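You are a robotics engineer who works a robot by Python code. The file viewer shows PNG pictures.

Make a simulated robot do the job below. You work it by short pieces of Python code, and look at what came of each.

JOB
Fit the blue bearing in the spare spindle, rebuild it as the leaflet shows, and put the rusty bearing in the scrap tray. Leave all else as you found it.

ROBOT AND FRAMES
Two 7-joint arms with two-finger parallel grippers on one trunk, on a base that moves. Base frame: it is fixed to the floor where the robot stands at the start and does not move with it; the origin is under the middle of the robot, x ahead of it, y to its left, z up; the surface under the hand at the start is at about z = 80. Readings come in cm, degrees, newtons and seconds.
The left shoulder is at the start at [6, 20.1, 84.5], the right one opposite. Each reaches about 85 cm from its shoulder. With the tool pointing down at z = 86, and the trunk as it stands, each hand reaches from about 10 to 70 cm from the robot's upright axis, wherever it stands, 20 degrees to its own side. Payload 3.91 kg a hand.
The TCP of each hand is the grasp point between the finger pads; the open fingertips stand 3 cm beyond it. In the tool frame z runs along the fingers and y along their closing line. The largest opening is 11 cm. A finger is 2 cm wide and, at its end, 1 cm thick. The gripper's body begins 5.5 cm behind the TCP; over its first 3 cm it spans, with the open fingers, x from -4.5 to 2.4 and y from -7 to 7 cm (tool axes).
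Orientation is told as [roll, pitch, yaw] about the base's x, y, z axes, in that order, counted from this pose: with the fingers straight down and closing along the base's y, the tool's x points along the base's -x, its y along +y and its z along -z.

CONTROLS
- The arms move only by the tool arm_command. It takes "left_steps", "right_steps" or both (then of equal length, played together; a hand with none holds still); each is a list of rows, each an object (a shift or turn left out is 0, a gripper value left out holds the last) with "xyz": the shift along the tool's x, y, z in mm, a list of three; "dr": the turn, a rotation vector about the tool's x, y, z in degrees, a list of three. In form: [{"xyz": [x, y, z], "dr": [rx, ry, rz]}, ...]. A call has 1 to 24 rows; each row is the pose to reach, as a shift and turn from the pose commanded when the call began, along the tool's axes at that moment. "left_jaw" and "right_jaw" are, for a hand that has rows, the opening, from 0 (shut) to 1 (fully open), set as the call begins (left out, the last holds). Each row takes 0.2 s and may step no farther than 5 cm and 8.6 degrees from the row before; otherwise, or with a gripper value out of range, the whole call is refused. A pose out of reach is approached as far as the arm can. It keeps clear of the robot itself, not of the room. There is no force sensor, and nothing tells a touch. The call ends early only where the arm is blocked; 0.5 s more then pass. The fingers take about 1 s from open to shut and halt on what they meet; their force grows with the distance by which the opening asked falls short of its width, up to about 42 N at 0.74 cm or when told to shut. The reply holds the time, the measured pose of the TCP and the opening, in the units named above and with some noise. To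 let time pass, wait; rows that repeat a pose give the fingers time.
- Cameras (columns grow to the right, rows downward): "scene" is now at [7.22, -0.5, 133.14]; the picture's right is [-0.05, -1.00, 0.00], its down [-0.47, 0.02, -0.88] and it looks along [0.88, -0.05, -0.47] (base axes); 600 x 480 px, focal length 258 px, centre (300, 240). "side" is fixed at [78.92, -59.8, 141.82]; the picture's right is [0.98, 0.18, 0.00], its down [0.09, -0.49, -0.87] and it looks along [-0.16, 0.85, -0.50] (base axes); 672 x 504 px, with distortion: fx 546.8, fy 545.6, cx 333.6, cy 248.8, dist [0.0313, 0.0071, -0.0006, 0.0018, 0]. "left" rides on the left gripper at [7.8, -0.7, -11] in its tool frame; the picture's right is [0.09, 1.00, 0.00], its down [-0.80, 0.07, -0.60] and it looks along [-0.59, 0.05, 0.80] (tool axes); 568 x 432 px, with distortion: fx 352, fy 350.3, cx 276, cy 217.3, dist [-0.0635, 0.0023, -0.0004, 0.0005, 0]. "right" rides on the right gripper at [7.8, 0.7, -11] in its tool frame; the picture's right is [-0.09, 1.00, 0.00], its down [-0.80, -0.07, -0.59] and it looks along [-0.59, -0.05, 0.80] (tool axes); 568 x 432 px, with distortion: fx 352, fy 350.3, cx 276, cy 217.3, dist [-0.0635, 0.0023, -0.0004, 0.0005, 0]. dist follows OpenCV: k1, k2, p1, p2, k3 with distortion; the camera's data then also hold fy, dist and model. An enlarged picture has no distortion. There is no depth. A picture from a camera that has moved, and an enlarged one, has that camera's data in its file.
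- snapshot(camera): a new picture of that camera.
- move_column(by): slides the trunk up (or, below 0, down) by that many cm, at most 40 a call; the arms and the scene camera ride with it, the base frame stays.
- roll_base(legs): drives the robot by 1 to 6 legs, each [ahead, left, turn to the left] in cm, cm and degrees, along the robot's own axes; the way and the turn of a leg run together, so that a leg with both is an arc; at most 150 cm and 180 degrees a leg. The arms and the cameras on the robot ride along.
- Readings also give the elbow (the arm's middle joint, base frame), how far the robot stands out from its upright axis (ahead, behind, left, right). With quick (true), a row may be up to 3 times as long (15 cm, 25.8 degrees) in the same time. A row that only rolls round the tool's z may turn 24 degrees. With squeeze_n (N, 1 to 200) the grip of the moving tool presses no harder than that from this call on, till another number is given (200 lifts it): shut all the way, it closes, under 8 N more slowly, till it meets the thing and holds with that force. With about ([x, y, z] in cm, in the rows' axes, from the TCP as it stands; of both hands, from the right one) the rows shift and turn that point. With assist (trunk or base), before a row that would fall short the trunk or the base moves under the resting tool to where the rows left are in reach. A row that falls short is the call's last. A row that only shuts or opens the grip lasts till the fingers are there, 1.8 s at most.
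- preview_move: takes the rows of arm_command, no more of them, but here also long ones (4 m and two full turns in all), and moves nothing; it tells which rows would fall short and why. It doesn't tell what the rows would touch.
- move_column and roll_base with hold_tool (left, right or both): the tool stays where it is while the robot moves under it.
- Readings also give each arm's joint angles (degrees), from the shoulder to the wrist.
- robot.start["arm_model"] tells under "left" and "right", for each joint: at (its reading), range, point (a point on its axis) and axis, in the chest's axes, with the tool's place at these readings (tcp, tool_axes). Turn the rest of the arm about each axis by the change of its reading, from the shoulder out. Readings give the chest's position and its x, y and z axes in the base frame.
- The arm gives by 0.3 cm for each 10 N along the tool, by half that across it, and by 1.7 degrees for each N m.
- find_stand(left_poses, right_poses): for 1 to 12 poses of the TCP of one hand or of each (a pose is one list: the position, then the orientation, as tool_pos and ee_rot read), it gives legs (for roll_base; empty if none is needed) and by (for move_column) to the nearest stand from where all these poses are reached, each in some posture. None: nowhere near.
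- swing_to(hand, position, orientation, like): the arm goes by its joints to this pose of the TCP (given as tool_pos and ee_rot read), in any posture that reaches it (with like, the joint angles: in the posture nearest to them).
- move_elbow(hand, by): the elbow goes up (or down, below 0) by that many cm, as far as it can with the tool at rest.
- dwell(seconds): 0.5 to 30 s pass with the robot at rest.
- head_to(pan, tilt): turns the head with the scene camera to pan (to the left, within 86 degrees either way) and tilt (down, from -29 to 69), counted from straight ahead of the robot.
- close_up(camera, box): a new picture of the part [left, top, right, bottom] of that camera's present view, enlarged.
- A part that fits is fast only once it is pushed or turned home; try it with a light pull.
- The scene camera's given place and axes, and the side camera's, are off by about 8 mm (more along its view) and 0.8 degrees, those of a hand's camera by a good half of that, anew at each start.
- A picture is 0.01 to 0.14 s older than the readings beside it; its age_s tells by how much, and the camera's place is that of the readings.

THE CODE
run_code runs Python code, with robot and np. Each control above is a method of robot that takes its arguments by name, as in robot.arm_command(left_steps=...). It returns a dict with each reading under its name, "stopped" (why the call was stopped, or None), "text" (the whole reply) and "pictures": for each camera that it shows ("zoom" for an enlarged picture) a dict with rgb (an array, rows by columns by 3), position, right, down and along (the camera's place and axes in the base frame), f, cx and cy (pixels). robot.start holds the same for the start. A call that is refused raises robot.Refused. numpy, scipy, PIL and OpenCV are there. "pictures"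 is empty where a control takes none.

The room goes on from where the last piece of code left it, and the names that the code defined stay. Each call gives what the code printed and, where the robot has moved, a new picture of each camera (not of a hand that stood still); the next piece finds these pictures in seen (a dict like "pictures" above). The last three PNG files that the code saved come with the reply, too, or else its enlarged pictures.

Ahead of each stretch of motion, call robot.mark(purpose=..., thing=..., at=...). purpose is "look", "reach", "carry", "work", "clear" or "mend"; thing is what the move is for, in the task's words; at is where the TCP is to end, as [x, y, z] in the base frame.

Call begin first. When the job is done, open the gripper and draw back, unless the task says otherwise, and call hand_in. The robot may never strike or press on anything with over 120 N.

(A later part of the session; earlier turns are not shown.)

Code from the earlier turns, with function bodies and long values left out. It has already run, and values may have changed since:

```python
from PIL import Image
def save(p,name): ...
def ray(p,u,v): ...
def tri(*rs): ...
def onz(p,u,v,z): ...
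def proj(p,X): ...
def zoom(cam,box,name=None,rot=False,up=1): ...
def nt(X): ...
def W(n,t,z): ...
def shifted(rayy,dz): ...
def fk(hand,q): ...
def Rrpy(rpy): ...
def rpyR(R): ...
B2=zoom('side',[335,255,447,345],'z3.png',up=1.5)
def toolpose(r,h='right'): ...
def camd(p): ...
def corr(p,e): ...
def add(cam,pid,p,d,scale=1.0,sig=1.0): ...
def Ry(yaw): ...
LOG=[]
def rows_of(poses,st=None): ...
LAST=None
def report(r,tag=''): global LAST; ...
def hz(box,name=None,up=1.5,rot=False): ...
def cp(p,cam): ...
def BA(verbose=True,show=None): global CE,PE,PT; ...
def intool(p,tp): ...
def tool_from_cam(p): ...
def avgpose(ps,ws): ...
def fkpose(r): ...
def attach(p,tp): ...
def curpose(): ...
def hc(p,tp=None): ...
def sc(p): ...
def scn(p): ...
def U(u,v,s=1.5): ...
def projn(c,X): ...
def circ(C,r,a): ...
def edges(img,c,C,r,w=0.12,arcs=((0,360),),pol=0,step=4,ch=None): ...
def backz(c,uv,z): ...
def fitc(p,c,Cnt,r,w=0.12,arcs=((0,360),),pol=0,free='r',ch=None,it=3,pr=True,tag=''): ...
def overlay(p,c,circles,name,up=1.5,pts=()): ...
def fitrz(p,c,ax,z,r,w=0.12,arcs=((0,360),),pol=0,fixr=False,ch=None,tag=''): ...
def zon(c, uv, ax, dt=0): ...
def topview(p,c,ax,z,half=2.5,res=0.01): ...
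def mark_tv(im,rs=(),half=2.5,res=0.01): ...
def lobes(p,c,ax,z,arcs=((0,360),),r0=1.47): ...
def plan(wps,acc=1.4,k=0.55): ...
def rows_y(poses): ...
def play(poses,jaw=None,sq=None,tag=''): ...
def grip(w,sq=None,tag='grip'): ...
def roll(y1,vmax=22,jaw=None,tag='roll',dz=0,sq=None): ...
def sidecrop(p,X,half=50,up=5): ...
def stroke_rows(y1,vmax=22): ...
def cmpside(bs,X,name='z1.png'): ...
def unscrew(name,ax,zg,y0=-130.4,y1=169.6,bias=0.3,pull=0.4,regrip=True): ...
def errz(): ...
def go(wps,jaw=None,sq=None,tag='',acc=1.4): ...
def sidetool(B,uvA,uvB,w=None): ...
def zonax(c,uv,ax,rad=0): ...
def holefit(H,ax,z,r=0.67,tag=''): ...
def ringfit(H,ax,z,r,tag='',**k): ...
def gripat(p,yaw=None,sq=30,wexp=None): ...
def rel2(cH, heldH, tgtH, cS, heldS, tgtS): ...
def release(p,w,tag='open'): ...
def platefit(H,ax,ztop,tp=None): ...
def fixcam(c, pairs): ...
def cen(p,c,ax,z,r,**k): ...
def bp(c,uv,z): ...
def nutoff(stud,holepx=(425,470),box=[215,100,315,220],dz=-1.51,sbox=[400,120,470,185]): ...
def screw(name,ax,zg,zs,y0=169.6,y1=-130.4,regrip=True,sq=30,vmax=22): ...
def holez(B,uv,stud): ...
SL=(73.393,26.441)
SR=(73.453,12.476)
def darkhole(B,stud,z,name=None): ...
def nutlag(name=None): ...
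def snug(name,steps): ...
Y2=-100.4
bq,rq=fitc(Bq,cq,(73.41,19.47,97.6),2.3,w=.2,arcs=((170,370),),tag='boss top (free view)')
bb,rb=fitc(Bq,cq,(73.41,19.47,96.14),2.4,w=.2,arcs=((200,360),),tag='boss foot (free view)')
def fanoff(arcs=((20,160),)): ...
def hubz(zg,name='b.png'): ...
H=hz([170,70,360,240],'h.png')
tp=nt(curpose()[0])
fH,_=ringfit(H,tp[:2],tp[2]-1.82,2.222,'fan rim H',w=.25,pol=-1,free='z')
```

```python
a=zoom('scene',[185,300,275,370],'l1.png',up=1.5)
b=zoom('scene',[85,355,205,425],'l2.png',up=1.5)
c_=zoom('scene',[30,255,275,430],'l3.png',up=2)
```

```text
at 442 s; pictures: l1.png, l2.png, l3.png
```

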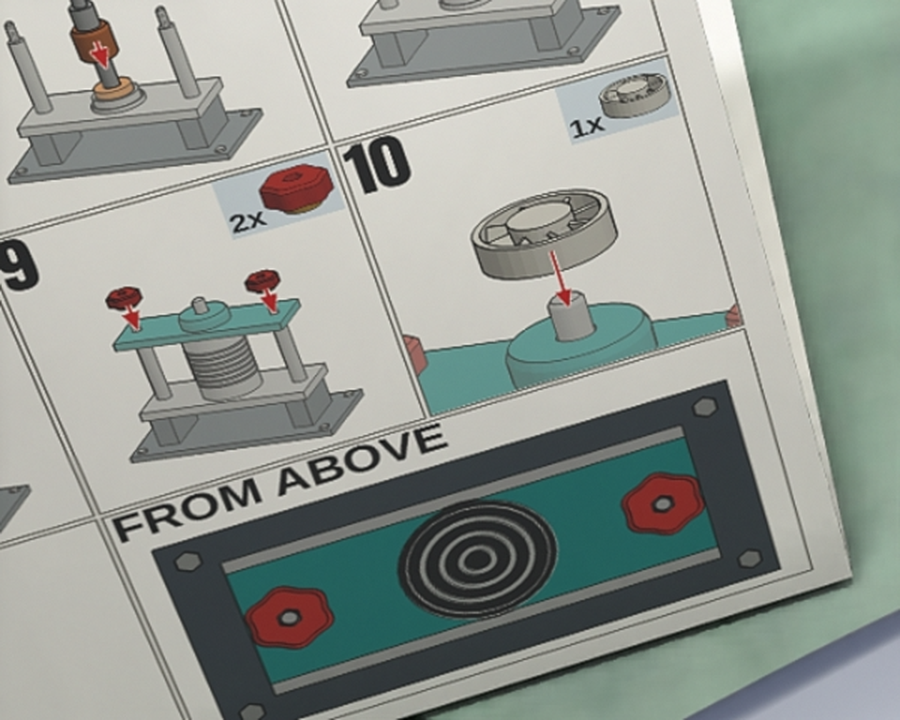

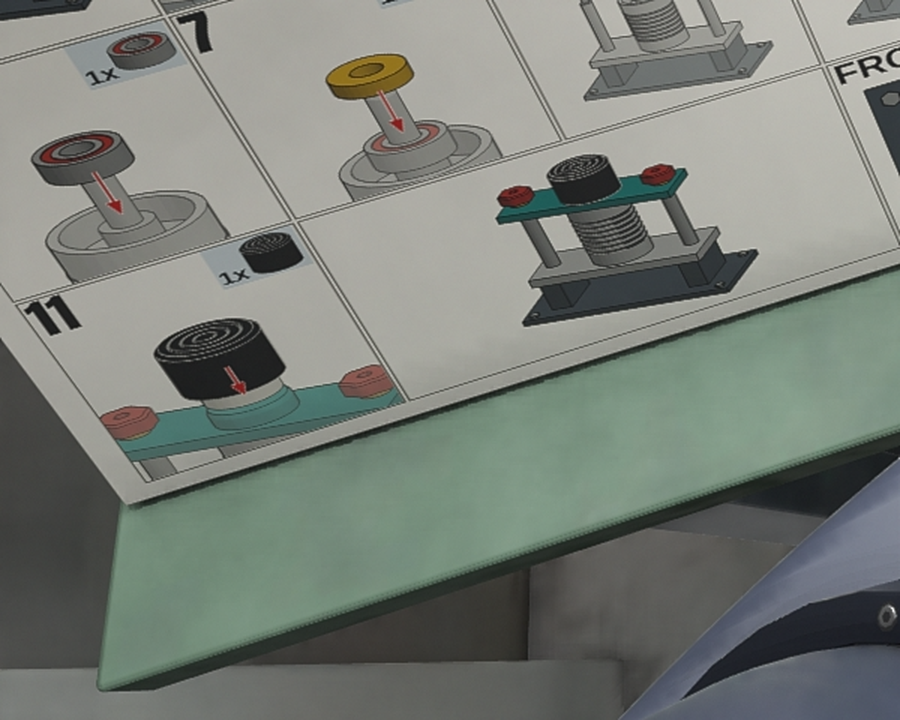

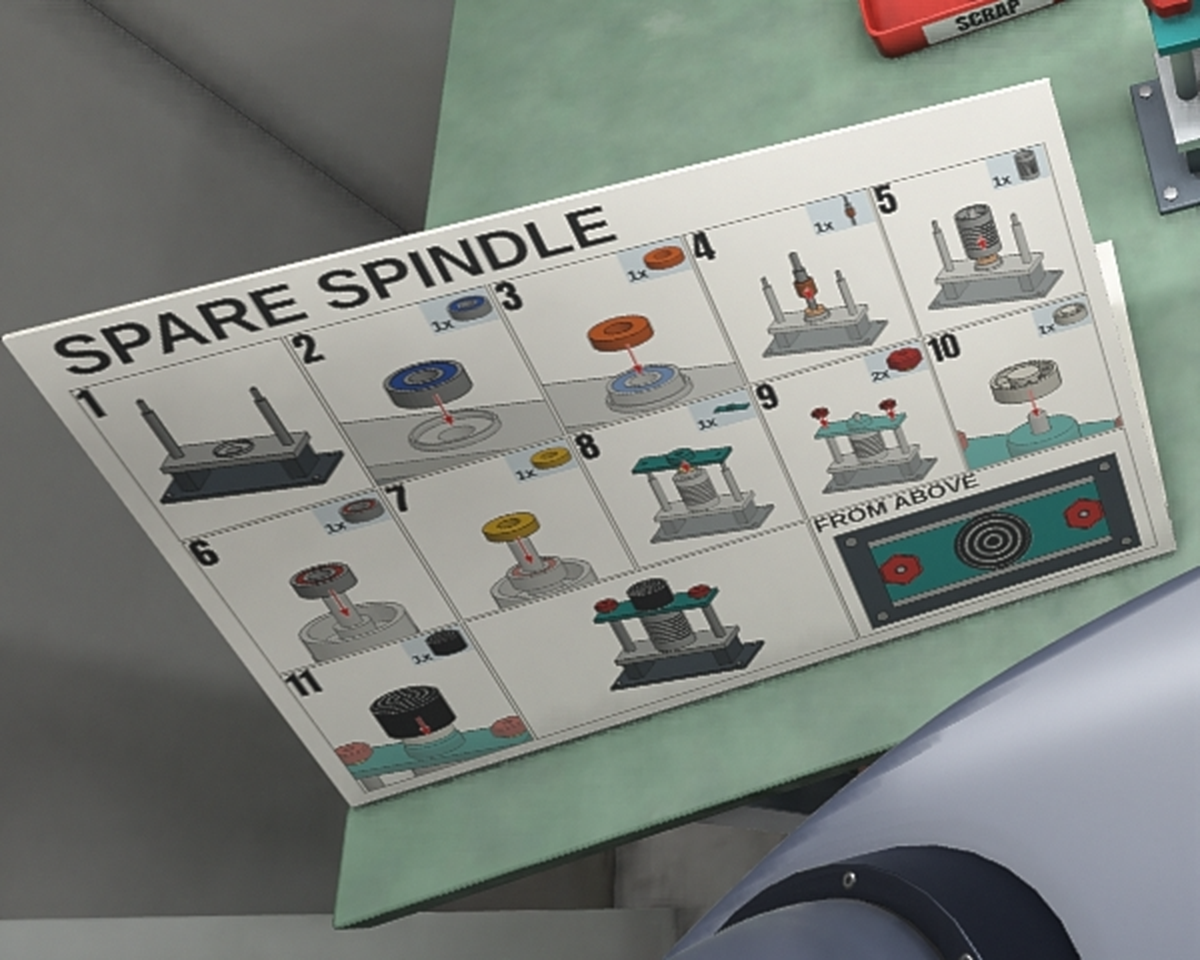

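```python
ims=[]
for k in ['B2','B3','B4','B5','F','F1','F2','H3','G1']:
    p=globals()[k];print(k,p['rgb'].shape,np.round(p['position'],1),round(p['f']))
    ims.append(np.array(Image.fromarray(p['rgb']).resize((336,252))))
Image.fromarray(np.vstack([np.hstack(ims[i:i+3]) for i in (0,3,6)])).save('old.png')
```

```text
B2 (506, 672, 3) [ 78.9 -59.8 141.8] 3067
B3 (506, 672, 3) [ 78.9 -59.8 141.8] 3067
B4 (480, 600, 3) [ 35.9  23.5 154.9] 1548
B5 (506, 672, 3) [ 78.9 -59.8 141.8] 2630
F (434, 568, 3) [ 65.2  11.4 144.5] 2026
F1 (434, 568, 3) [ 65.2  11.4 144.5] 2015
F2 (434, 568, 3) [ 65.2  11.4 144.5] 2026
H3 (434, 568, 3) [ 84.8  10.8 115.4] 3750
G1 (434, 568, 3) [ 73.5  -1.5 116.6] 2058
at 442 s; pictures: old.png
```

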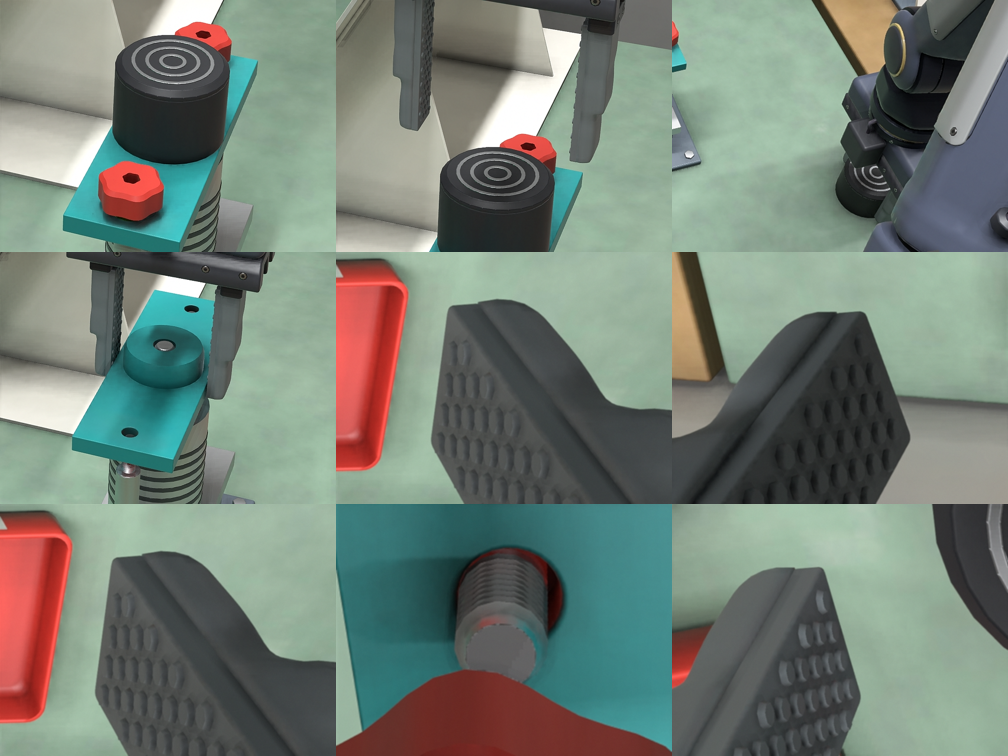

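```python
robot.mark(purpose='work',thing='white fan',at=list(W(73.47,19.61,100.5)))
go([(W(73.47,19.61,102.85),Y2,0.8)],tag='lift clear')
z=hubz(101.35,None)
go([(W(73.49,19.61,101.75),Y2,0.35)],tag='enter')
z=hubz(100.45,None)
if errz()<0.36 and z<100.62:
    go([(W(73.47,19.61,100.5),Y2,0.3)],tag='home')
    z=hubz(99.7)
H=hz([170,70,360,240],'h.png');tp=nt(curpose()[0])
fH,_=ringfit(H,tp[:2],tp[2]-1.82,2.222,'fan rim H',w=.25,pol=-1,free='z');print(fH-tp)
```

```text
lift clear[2] t=443.0 stop=None cmd_nt=[ 73.47  19.61 102.85] err_nt=[-0.05 -0.13  0.  ] erot=[ 0.1  0.1 -0.3] yaw=-100.7 w=4.29 q=[-24.7, 24.3, -25.2, 103.9, -12.0, 55.0, 109.1] chest=[31.85, 27.14, 110.32]
hub S circle [ 73.478  19.168 101.35 ] r 1.053 n 40 mad 0.0062
hub on axis [ 73.405  19.48  101.151]
enter[4] t=444.2 stop=None cmd_nt=[ 73.49  19.61 101.75] err_nt=[ 0.09 -0.23  0.15] erot=[ 0.1  0.2 -0.3] yaw=-100.7 w=4.29 q=[-24.0, 25.5, -25.2, 104.3, -11.7, 53.3, 108.8] chest=[31.85, 27.14, 110.32]
hub S circle [ 73.546  19.195 100.45 ] r 1.053 n 40 mad 0.0049
hub on axis [ 73.479  19.48  100.264]
home[5] t=445.3 stop=None cmd_nt=[ 73.47  19.61 100.5 ] err_nt=[ 0.05 -0.1   0.72] erot=[ 0.1  0.3 -0.2] yaw=-100.6 w=4.29 q=[-23.5, 26.3, -25.1, 104.5, -11.4, 52.4, 108.6] chest=[31.69, 27.17, 110.47]
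hub S circle [73.452 19.481 99.7  ] r 1.053 n 40 mad 0.0033
hub on axis [73.453 19.48  99.701]
fan rim H circle [73.466 19.594 98.787] r 2.222 n 90 mad 0.007
[-0.004 -0.016 -1.833]
at 445 s; pictures: scene, right, side, b.png, h.png
```

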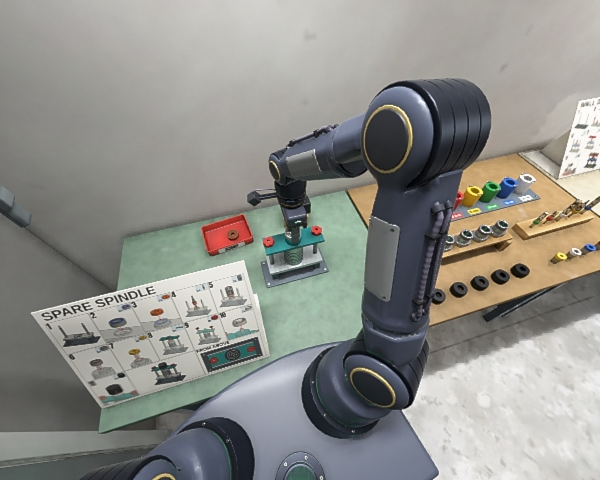

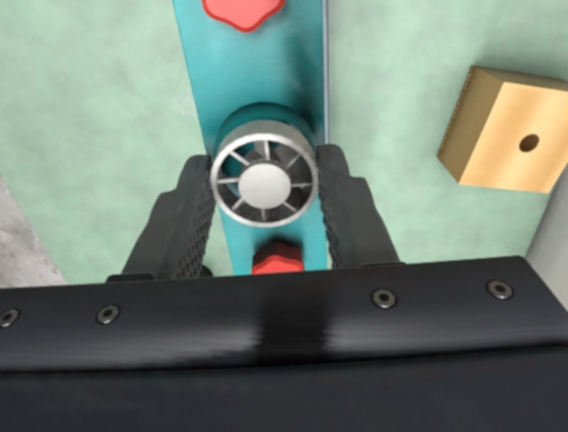

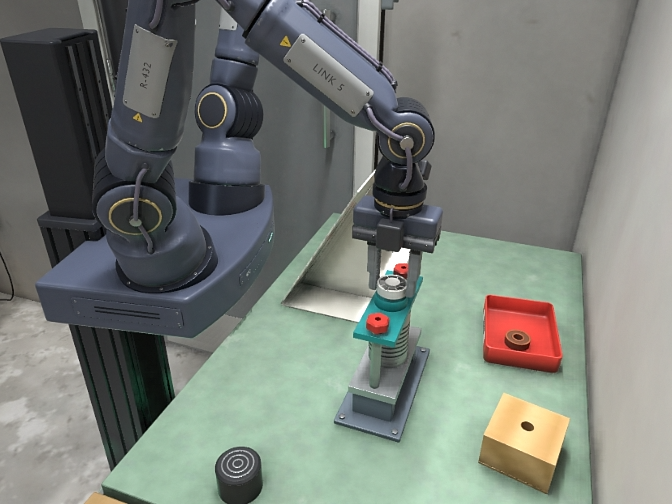

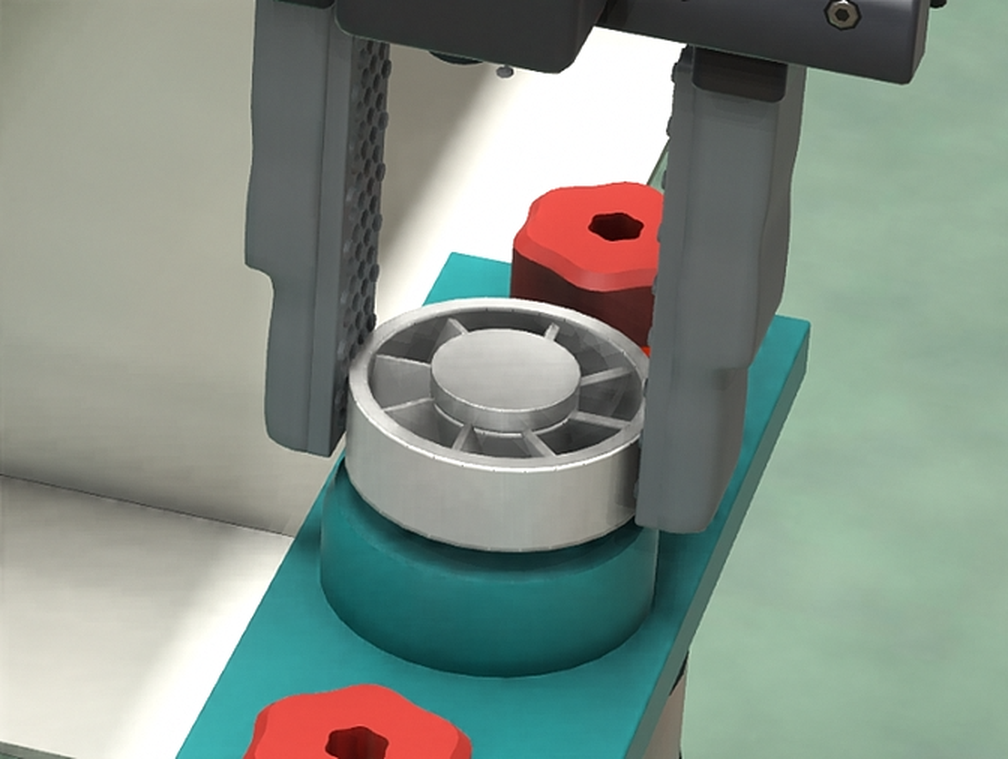

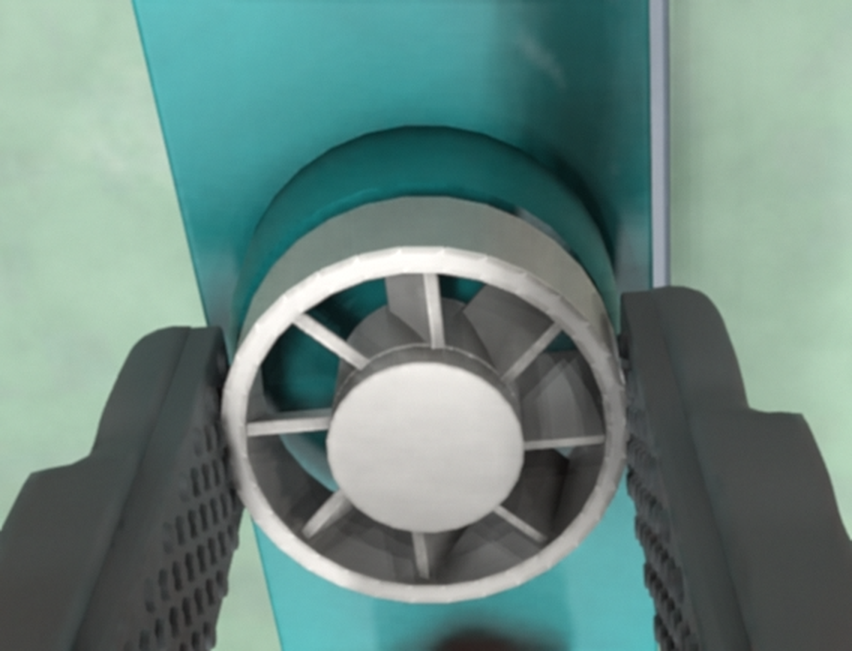

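```python
robot.mark(purpose='clear',thing='white fan',at=list(W(73.47,19.61,104.8)))
release(W(73.47,19.61,101.0),7.6)
robot.mark(purpose='reach',thing='black cap',at=list(W(60.9,-4.85,83.7)))
go([(W(73.47,19.61,105),Y2,3.0,2.0),(W(62,-3,103),Y2,4.6,7),(W(60.9,-4.85,90),Y2,4.0,2),(W(60.9,-4.85,83.8),Y2,2.0)],tag='at cap')
H=hz([160,95,360,255],'h.png')
k1=ringfit(H,(60.9,-4.86),84.265,2.092,'cap ring',w=.2,pol=-1,free='z')
k2=ringfit(H,(60.9,-4.86),84.265,1.392,'cap ring2',w=.2,pol=-1,free='z')
Bf=zoom('side',[335,255,447,345],'b.png',up=1.5)
hubz(99.7,None)
```

```text
open[3] t=446.3 stop=None cmd_nt=[ 73.47  19.61 101.  ] err_nt=[ 0.1  -0.06  0.16] erot=[-0.1 -0.   0.3] yaw=-100.1 w=7.6 q=[-23.9, 26.1, -25.2, 105.1, -11.9, 51.7, 108.6] chest=[31.73, 27.2, 110.38]
at cap[16] t=449.9 stop=None cmd_nt=[60.9  -4.85 83.8 ] err_nt=[ 0.18 -0.05  0.09] erot=[-0.1 -0.   0.3] yaw=-100.1 w=7.6 q=[24.8, 32.2, -28.2, 121.7, 4.8, 14.0, 48.5] chest=[31.79, 27.15, 110.42]
cap ring circle [60.864 -4.951 84.258] r 2.092 n 73 mad 0.0044
cap ring2 circle [60.865 -4.958 84.251] r 1.392 n 90 mad 0.0047
hub S circle [73.403 19.497 99.7  ] r 1.053 n 38 mad 0.003
hub on axis [73.407 19.48  99.711]
at 450 s; pictures: scene, right, side, h.png, b.png
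```

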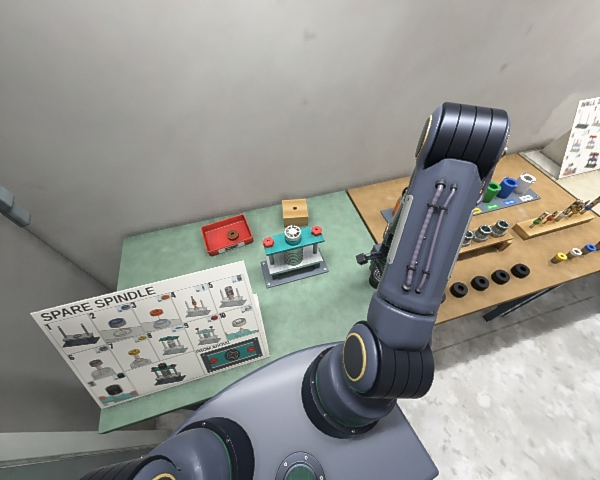

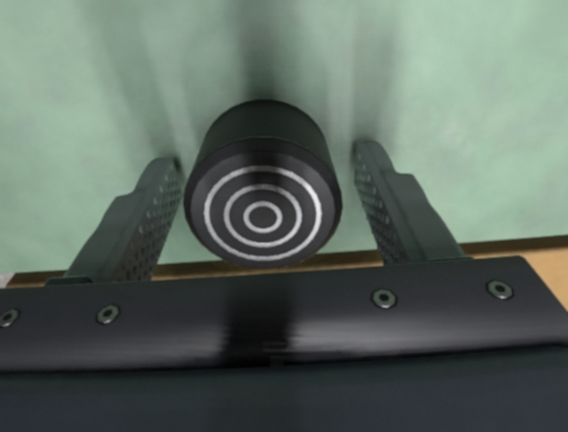

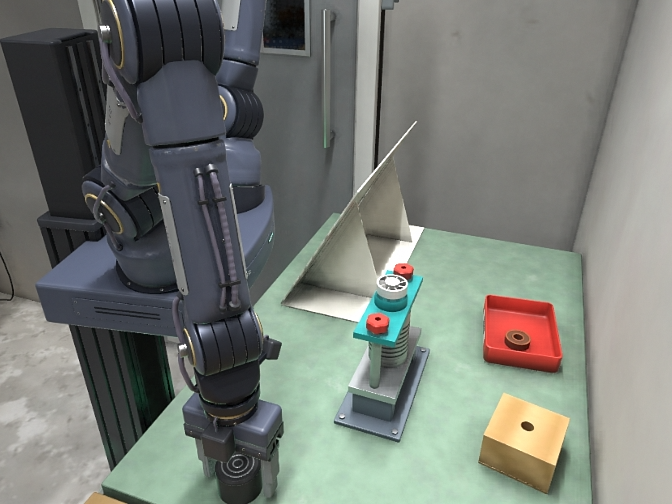

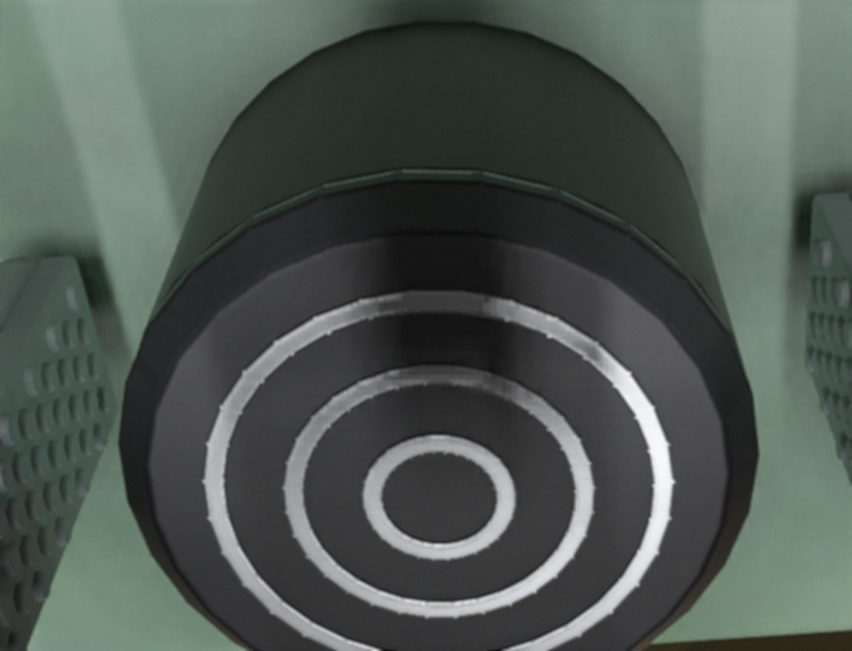

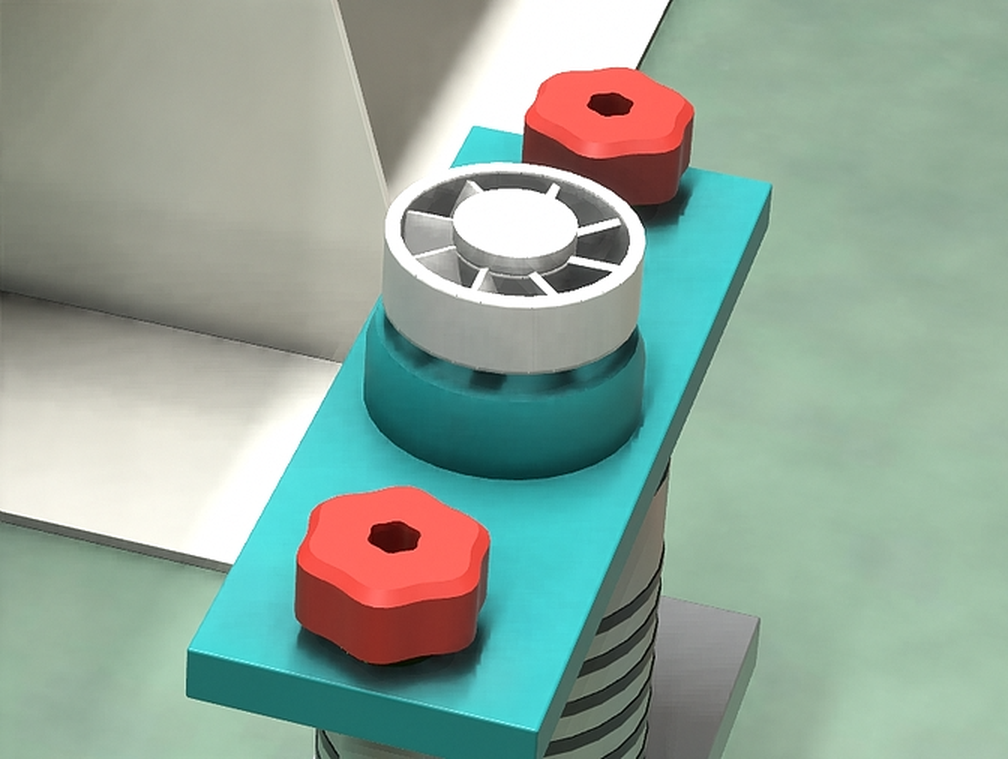

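```python
robot.mark(purpose='reach',thing='black cap',at=list(W(60.87,-4.92,83.7)))
gripat(W(60.87,-4.92,83.7),sq=30,wexp=5.8)
if 5.55<LAST['right_grip_width']<5.95:
    robot.mark(purpose='carry',thing='black cap',at=list(W(73.5,19.6,104.0)))
    go([(W(60.87,-4.92,91),Y2,4.0,3),(W(62.5,-1.5,106.8),Y2,4.6,6),(W(73.5,19.6,106.8),Y2,4.6,2.0),(W(73.5,19.6,104.0),Y2,1.2)],tag='carry cap')
def capoff():
    H=hz([150,50,380,260],'h.png');tp=nt(curpose()[0]);cH=hc(H)
    k2,_=ringfit(H,tp[:2],tp[2]+0.45,1.392,'cap H',w=.2,pol=-1,free='z')
    B=zoom('side',[350,230,435,320],'b.png',up=1.5);cS=sc(B)
    kS,_=fitc(B,cS,(73.41,19.47,k2[2]),1.392,w=.2,pol=-1,free='',tag='cap S')
    return H,cH,k2,B,cS,kS
H,cH,kH,B,cS,kS=capoff()
```

```text
grip[4] t=451.3 stop=None cmd_nt=[60.87 -4.92 83.7 ] err_nt=[ 0.02 -0.06  0.24] erot=[0.1 0.1 0. ] yaw=-100.4 w=5.75 q=[24.9, 32.2, -28.2, 121.6, 4.9, 14.3, 48.5] chest=[31.78, 27.16, 110.42]
carry cap[15] t=454.7 stop=None cmd_nt=[ 73.5  19.6 104. ] err_nt=[-0.05 -0.03 -0.08] erot=[0.1 0.1 0. ] yaw=-100.4 w=5.75 q=[-26.4, 23.3, -26.3, 103.1, -11.9, 57.0, 109.0] chest=[31.9, 27.12, 110.33]
cap H circle [ 73.497  19.582 104.533] r 1.392 n 90 mad 0.005
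cap S circle [ 73.39   19.435 104.533] r 1.392 n 90 mad 0.0049
at 455 s; pictures: scene, right, side, h.png, b.png
```

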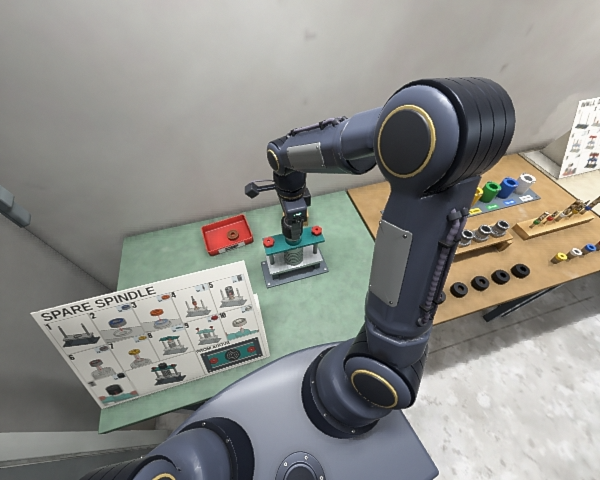

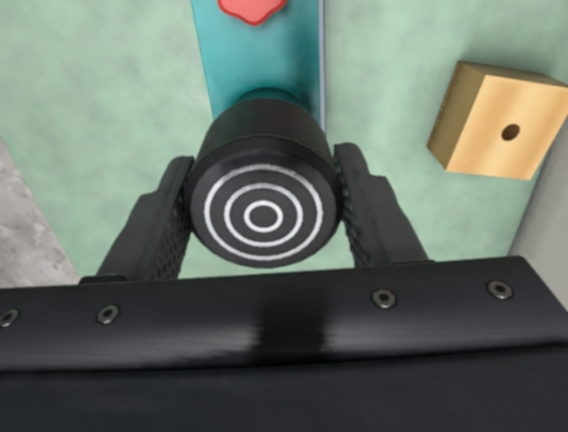

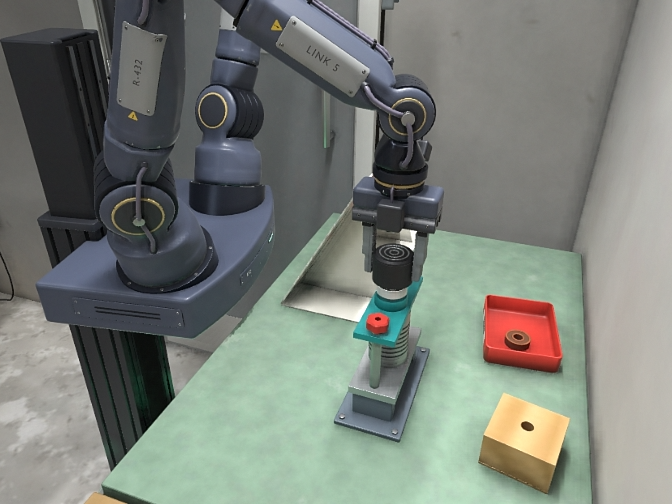

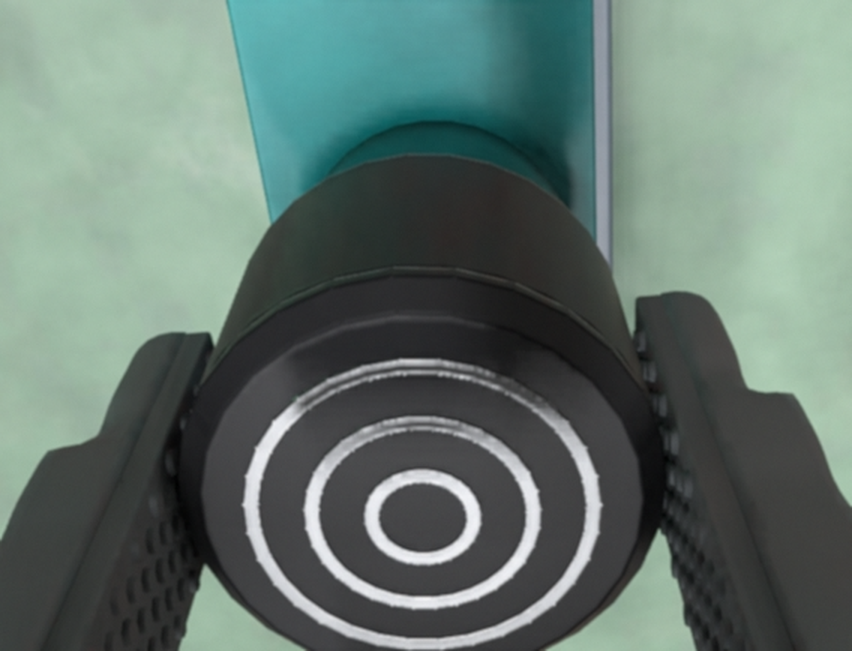

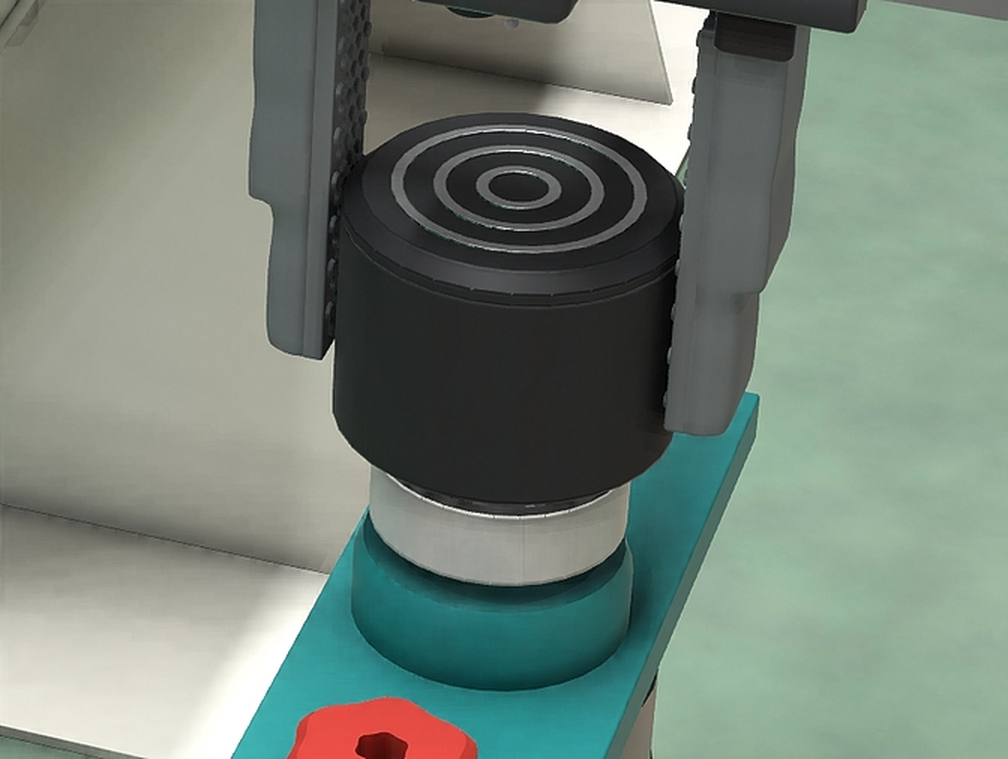

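```python
bH2,_=fitc(H,cH,(73.52,19.58,96.14),rb,w=.25,arcs=((50,130),),free='',tag='boss foot H')
print((kH-bH2)[:2],(kS-bq)[:2])
o,z=rel2(cH,kH,bH2,cS,kS,bq)
c2=sc(B2);fitc(B2,c2,(73.41,19.47,100.465),1.392,w=.2,pol=-1,free='',tag='orig cap S')
```

```text
boss foot H circle [73.532 19.418 96.14 ] r 2.381 n 20 mad 0.0046
[-0.034  0.164] [ 0.006 -0.03 ]
held z 104.453 offset hand [-0.043  0.106] side [-0.026  0.106]
orig cap S circle [ 73.406  19.494 100.465] r 1.392 n 90 mad 0.0077
at 455 s; pictures: none, as the robot has not moved
```

```python
robot.mark(purpose='carry',thing='black cap',at=list(W(73.47,19.57,100.0)))
go([(W(73.48,19.56,101.7),Y2,0.6)],tag='over fan')
H,cH,kH,B,cS,kS=capoff()
Image.fromarray(robot.snapshot(camera='right')['pictures']['right']['rgb']).save('hr.png')
print((kS-bq)[:2])
```

```text
over fan[4] t=456.1 stop=None cmd_nt=[ 73.48  19.56 101.7 ] err_nt=[ 0.08 -0.16  0.03] erot=[0.1 0.1 0. ] yaw=-100.4 w=5.75 q=[-24.9, 25.6, -26.2, 104.7, -11.3, 52.9, 108.3] chest=[31.91, 27.12, 110.33]
cap H circle [ 73.478  19.541 102.23 ] r 1.392 n 90 mad 0.0047
cap S circle [ 73.435  19.412 102.23 ] r 1.392 n 90 mad 0.0054
[ 0.051 -0.054]
at 456 s; pictures: scene, right, side, h.png, b.png, hr.png
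```

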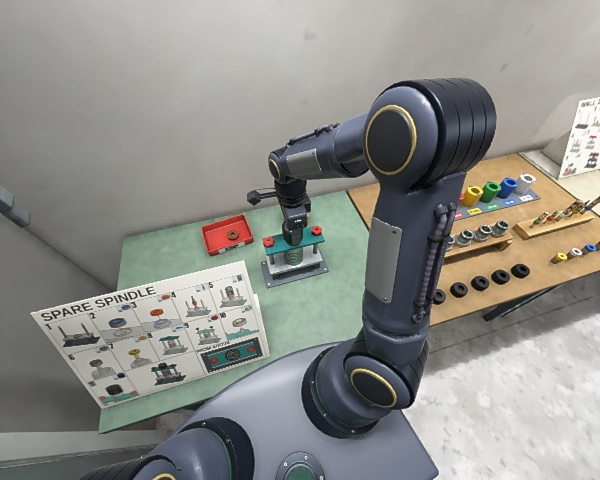

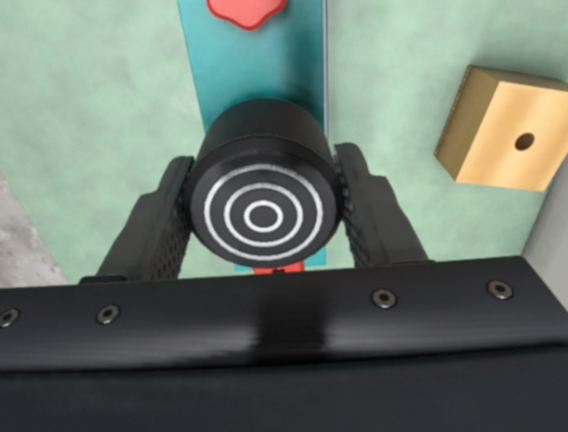

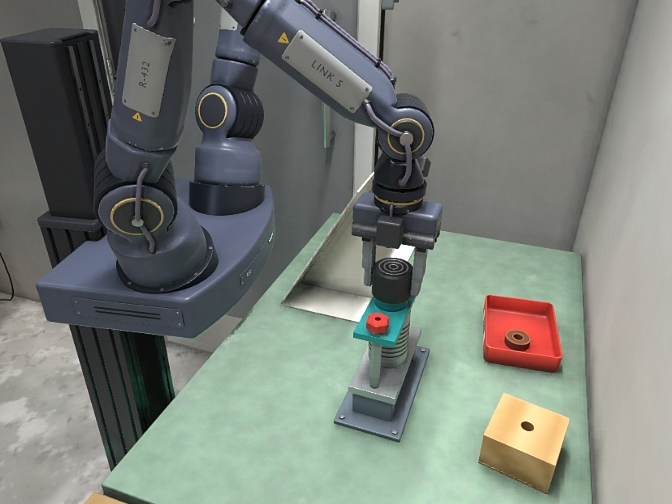

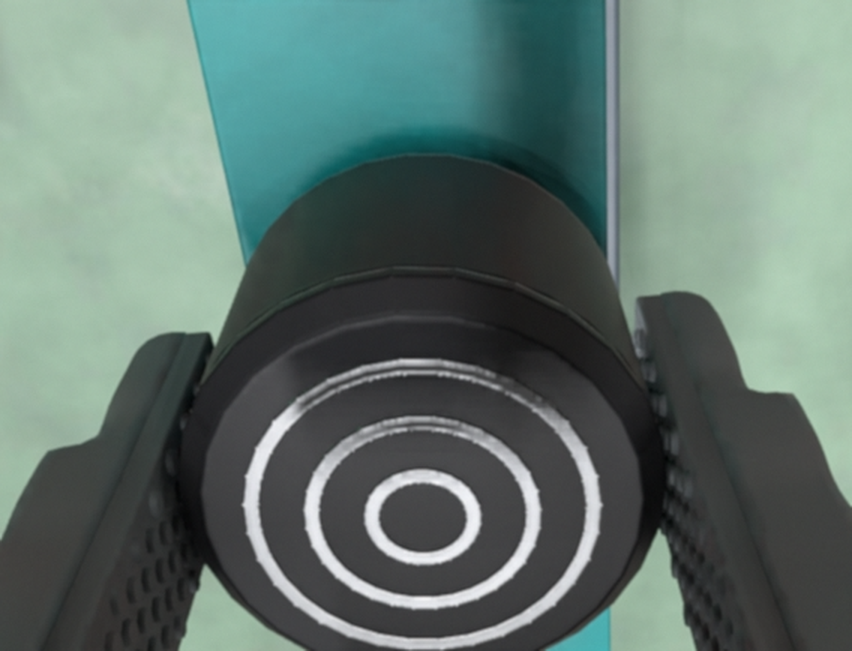

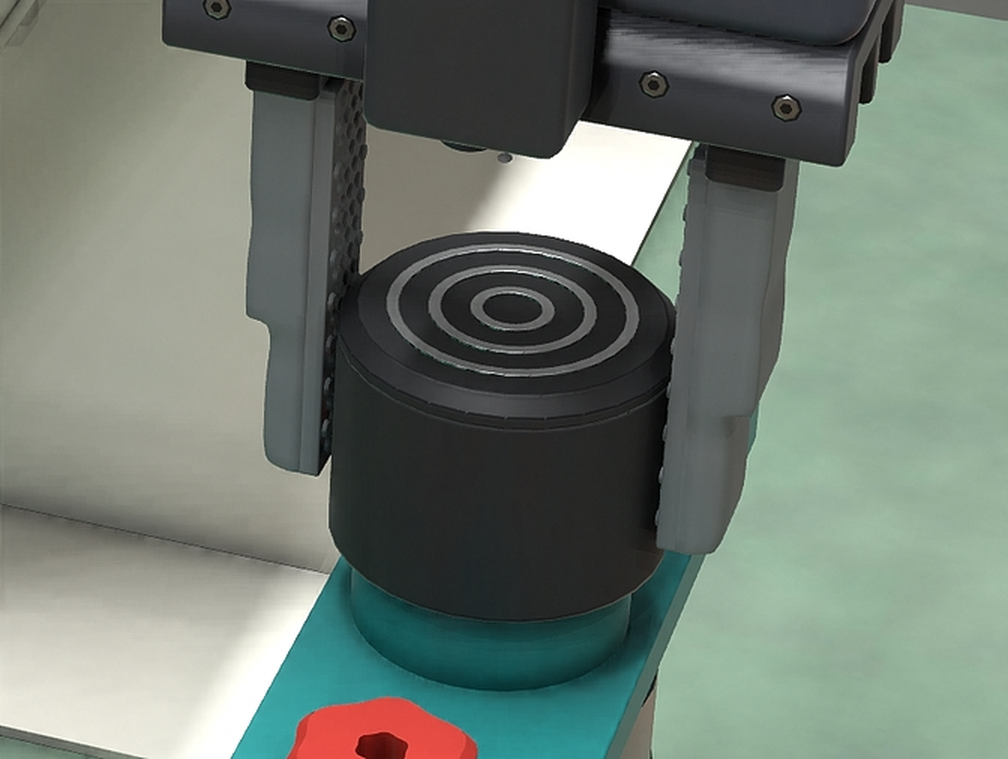

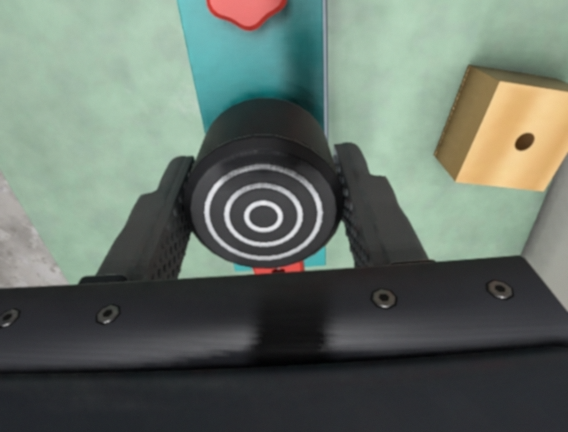

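```python
def capz(zg,name='b.png'):
    B=zoom('side',[335,255,447,345],name,up=1.5);cS=sc(B)
    h,_=fitc(B,cS,(73.41,19.49,zg),1.392,w=.25,pol=-1,free='',tag='cap S')
    X=W(*h);d=X-cS['position'];s=(19.494-nt(cS['position'])[1])/nt(d)[1];P=nt(cS['position']+d*s);print('cap top on axis',P);return P[2]
robot.mark(purpose='work',thing='black cap',at=list(W(73.45,19.59,99.35)))
go([(W(73.45,19.59,100.6),Y2,0.35)],tag='enter')
z=capz(101.2)
if errz()<0.35:
    go([(W(73.45,19.59,99.35),Y2,0.3)],tag='home')
    z=capz(100.5)
H=hz([150,50,380,260],'h.png');tp=nt(curpose()[0])
k2,_=ringfit(H,tp[:2],tp[2]+0.45,1.392,'cap H',w=.2,pol=-1,free='z');print(k2-tp)
```

```text
enter[4] t=457.3 stop=None cmd_nt=[ 73.45  19.59 100.6 ] err_nt=[-0.03 -0.17  0.07] erot=[0.1 0.1 0. ] yaw=-100.4 w=5.75 q=[-24.2, 26.7, -26.2, 105.5, -11.1, 51.0, 107.9] chest=[31.91, 27.12, 110.33]
cap S circle [ 73.397  19.378 101.2  ] r 1.392 n 90 mad 0.0044
cap top on axis [ 73.37   19.494 101.126]
home[5] t=458.5 stop=None cmd_nt=[73.45 19.59 99.35] err_nt=[-0.01 -0.14  0.66] erot=[0. 0. 0.] yaw=-100.4 w=5.75 q=[-23.7, 27.7, -26.1, 105.6, -10.9, 49.8, 107.7] chest=[31.65, 27.26, 110.37]
cap S circle [ 73.405  19.376 100.5  ] r 1.392 n 90 mad 0.0052
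cap top on axis [ 73.377  19.494 100.423]
cap H circle [73.446 19.571 99.882] r 1.392 n 90 mad 0.005
[-0.004 -0.019  0.412]
at 459 s; pictures: scene, right, side, b.png, h.png
```

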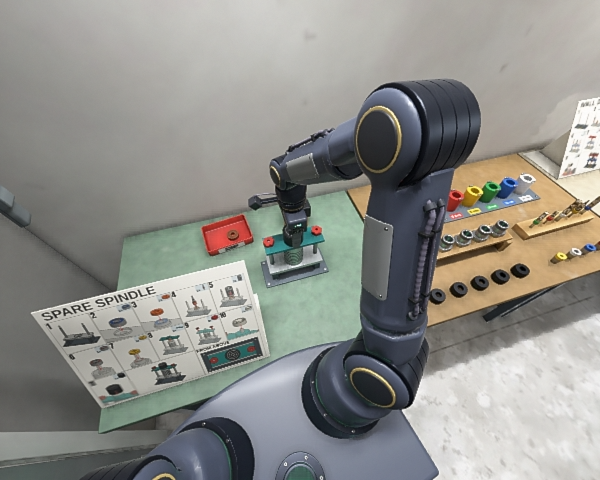

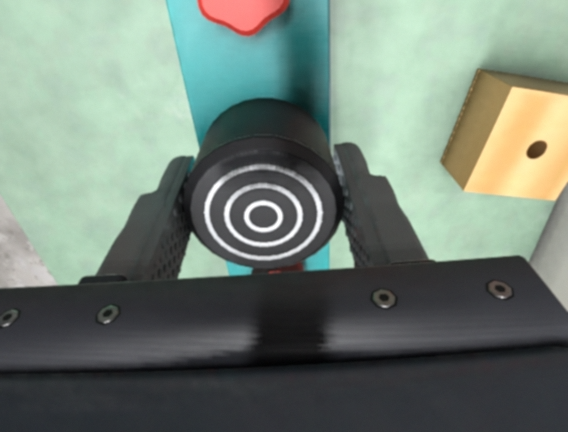

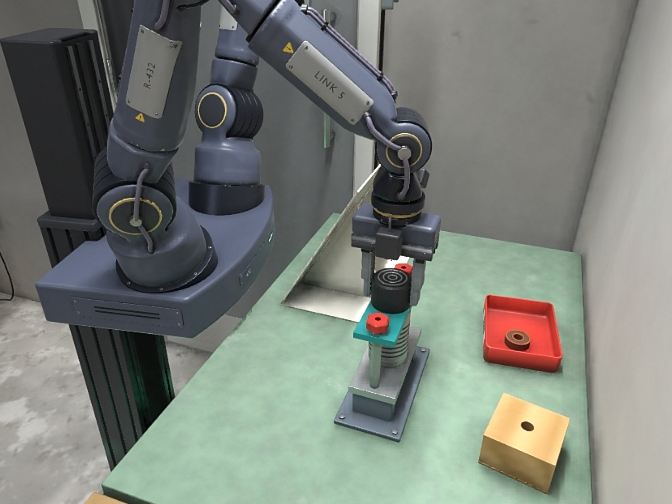

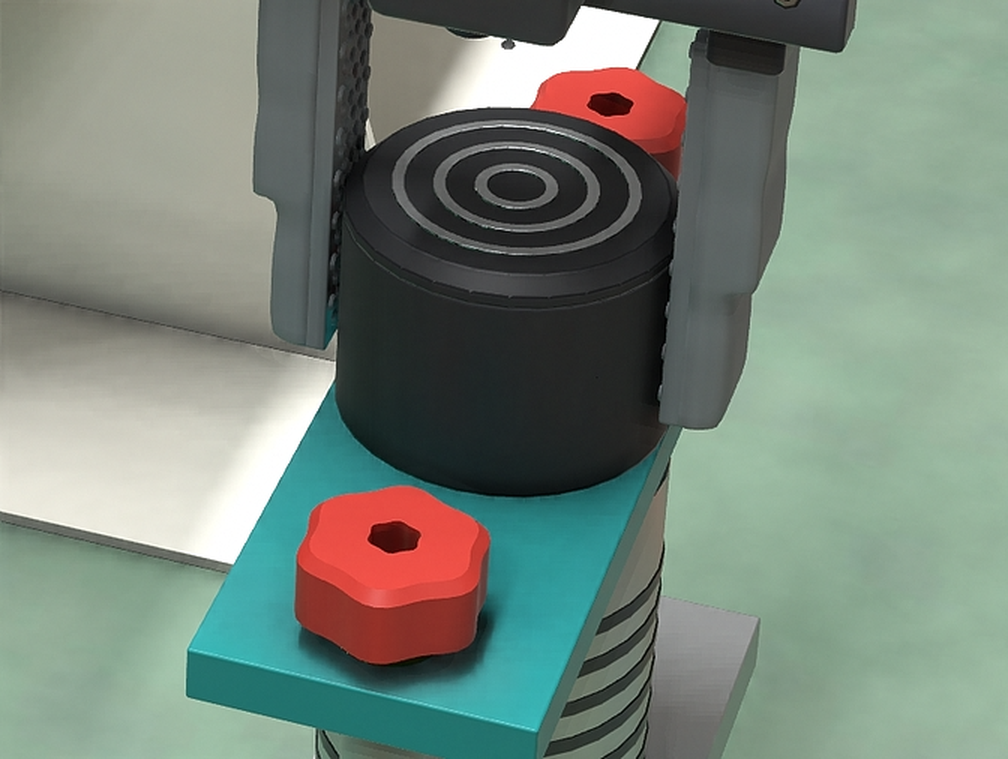

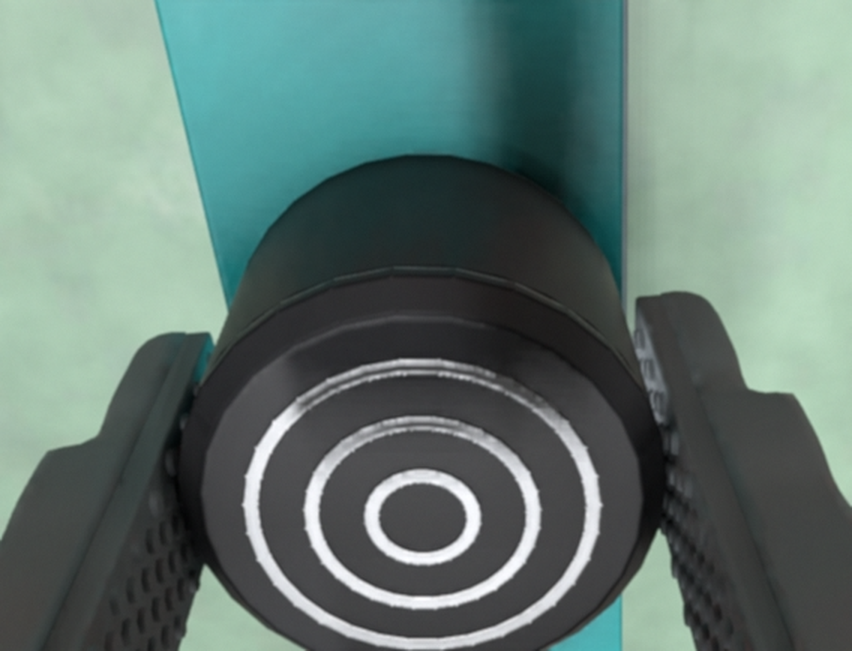

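```python
robot.mark(purpose='clear',thing='black cap',at=list(W(66,4,115)))
release(W(73.45,19.59,99.8),8.2)
go([(W(73.45,19.59,107),Y2,3.0,2.5),(W(66,4,115),Y2,4.5)],tag='draw back')
capz(100.46)
Bend=zoom('side',[335,255,447,345],None)
darkhole(Bend,SL,98.05);darkhole(Bend,SR,98.05)
Image.fromarray(np.hstack([B2['rgb'],Bend['rgb']])).save('cmp.png')
zoom('side',[310,250,590,500],'all.png',up=1.5)
zoom('scene',[190,180,390,300],'sc.png',up=1.5)
```

```text
open[3] t=459.3 stop=None cmd_nt=[73.45 19.59 99.8 ] err_nt=[-0.06 -0.02  0.05] erot=[-0.   0.1  0.1] yaw=-100.3 w=8.22 q=[-23.9, 27.6, -26.2, 105.8, -10.9, 49.7, 107.9] chest=[31.83, 27.34, 110.43]
draw back[10] t=461.7 stop=None cmd_nt=[ 66.   4. 115.] err_nt=[ 0.11 -0.12  0.12] erot=[0.1 0.1 0. ] yaw=-100.4 w=8.22 q=[-23.3, -5.0, -32.2, 102.9, -22.9, 79.0, 95.5] chest=[31.76, 27.2, 110.37]
cap S circle [ 73.387  19.434 100.46 ] r 1.392 n 90 mad 0.0085
cap top on axis [ 73.373  19.494 100.421]
hole px 609.4 103.7 area 378 z, dn [98.049 -0.006]
hole px 393.6 536.4 area 579 z, dn [98.04  -0.002]
at 462 s; pictures: scene, right, side, cmp.png, all.png, sc.png
```

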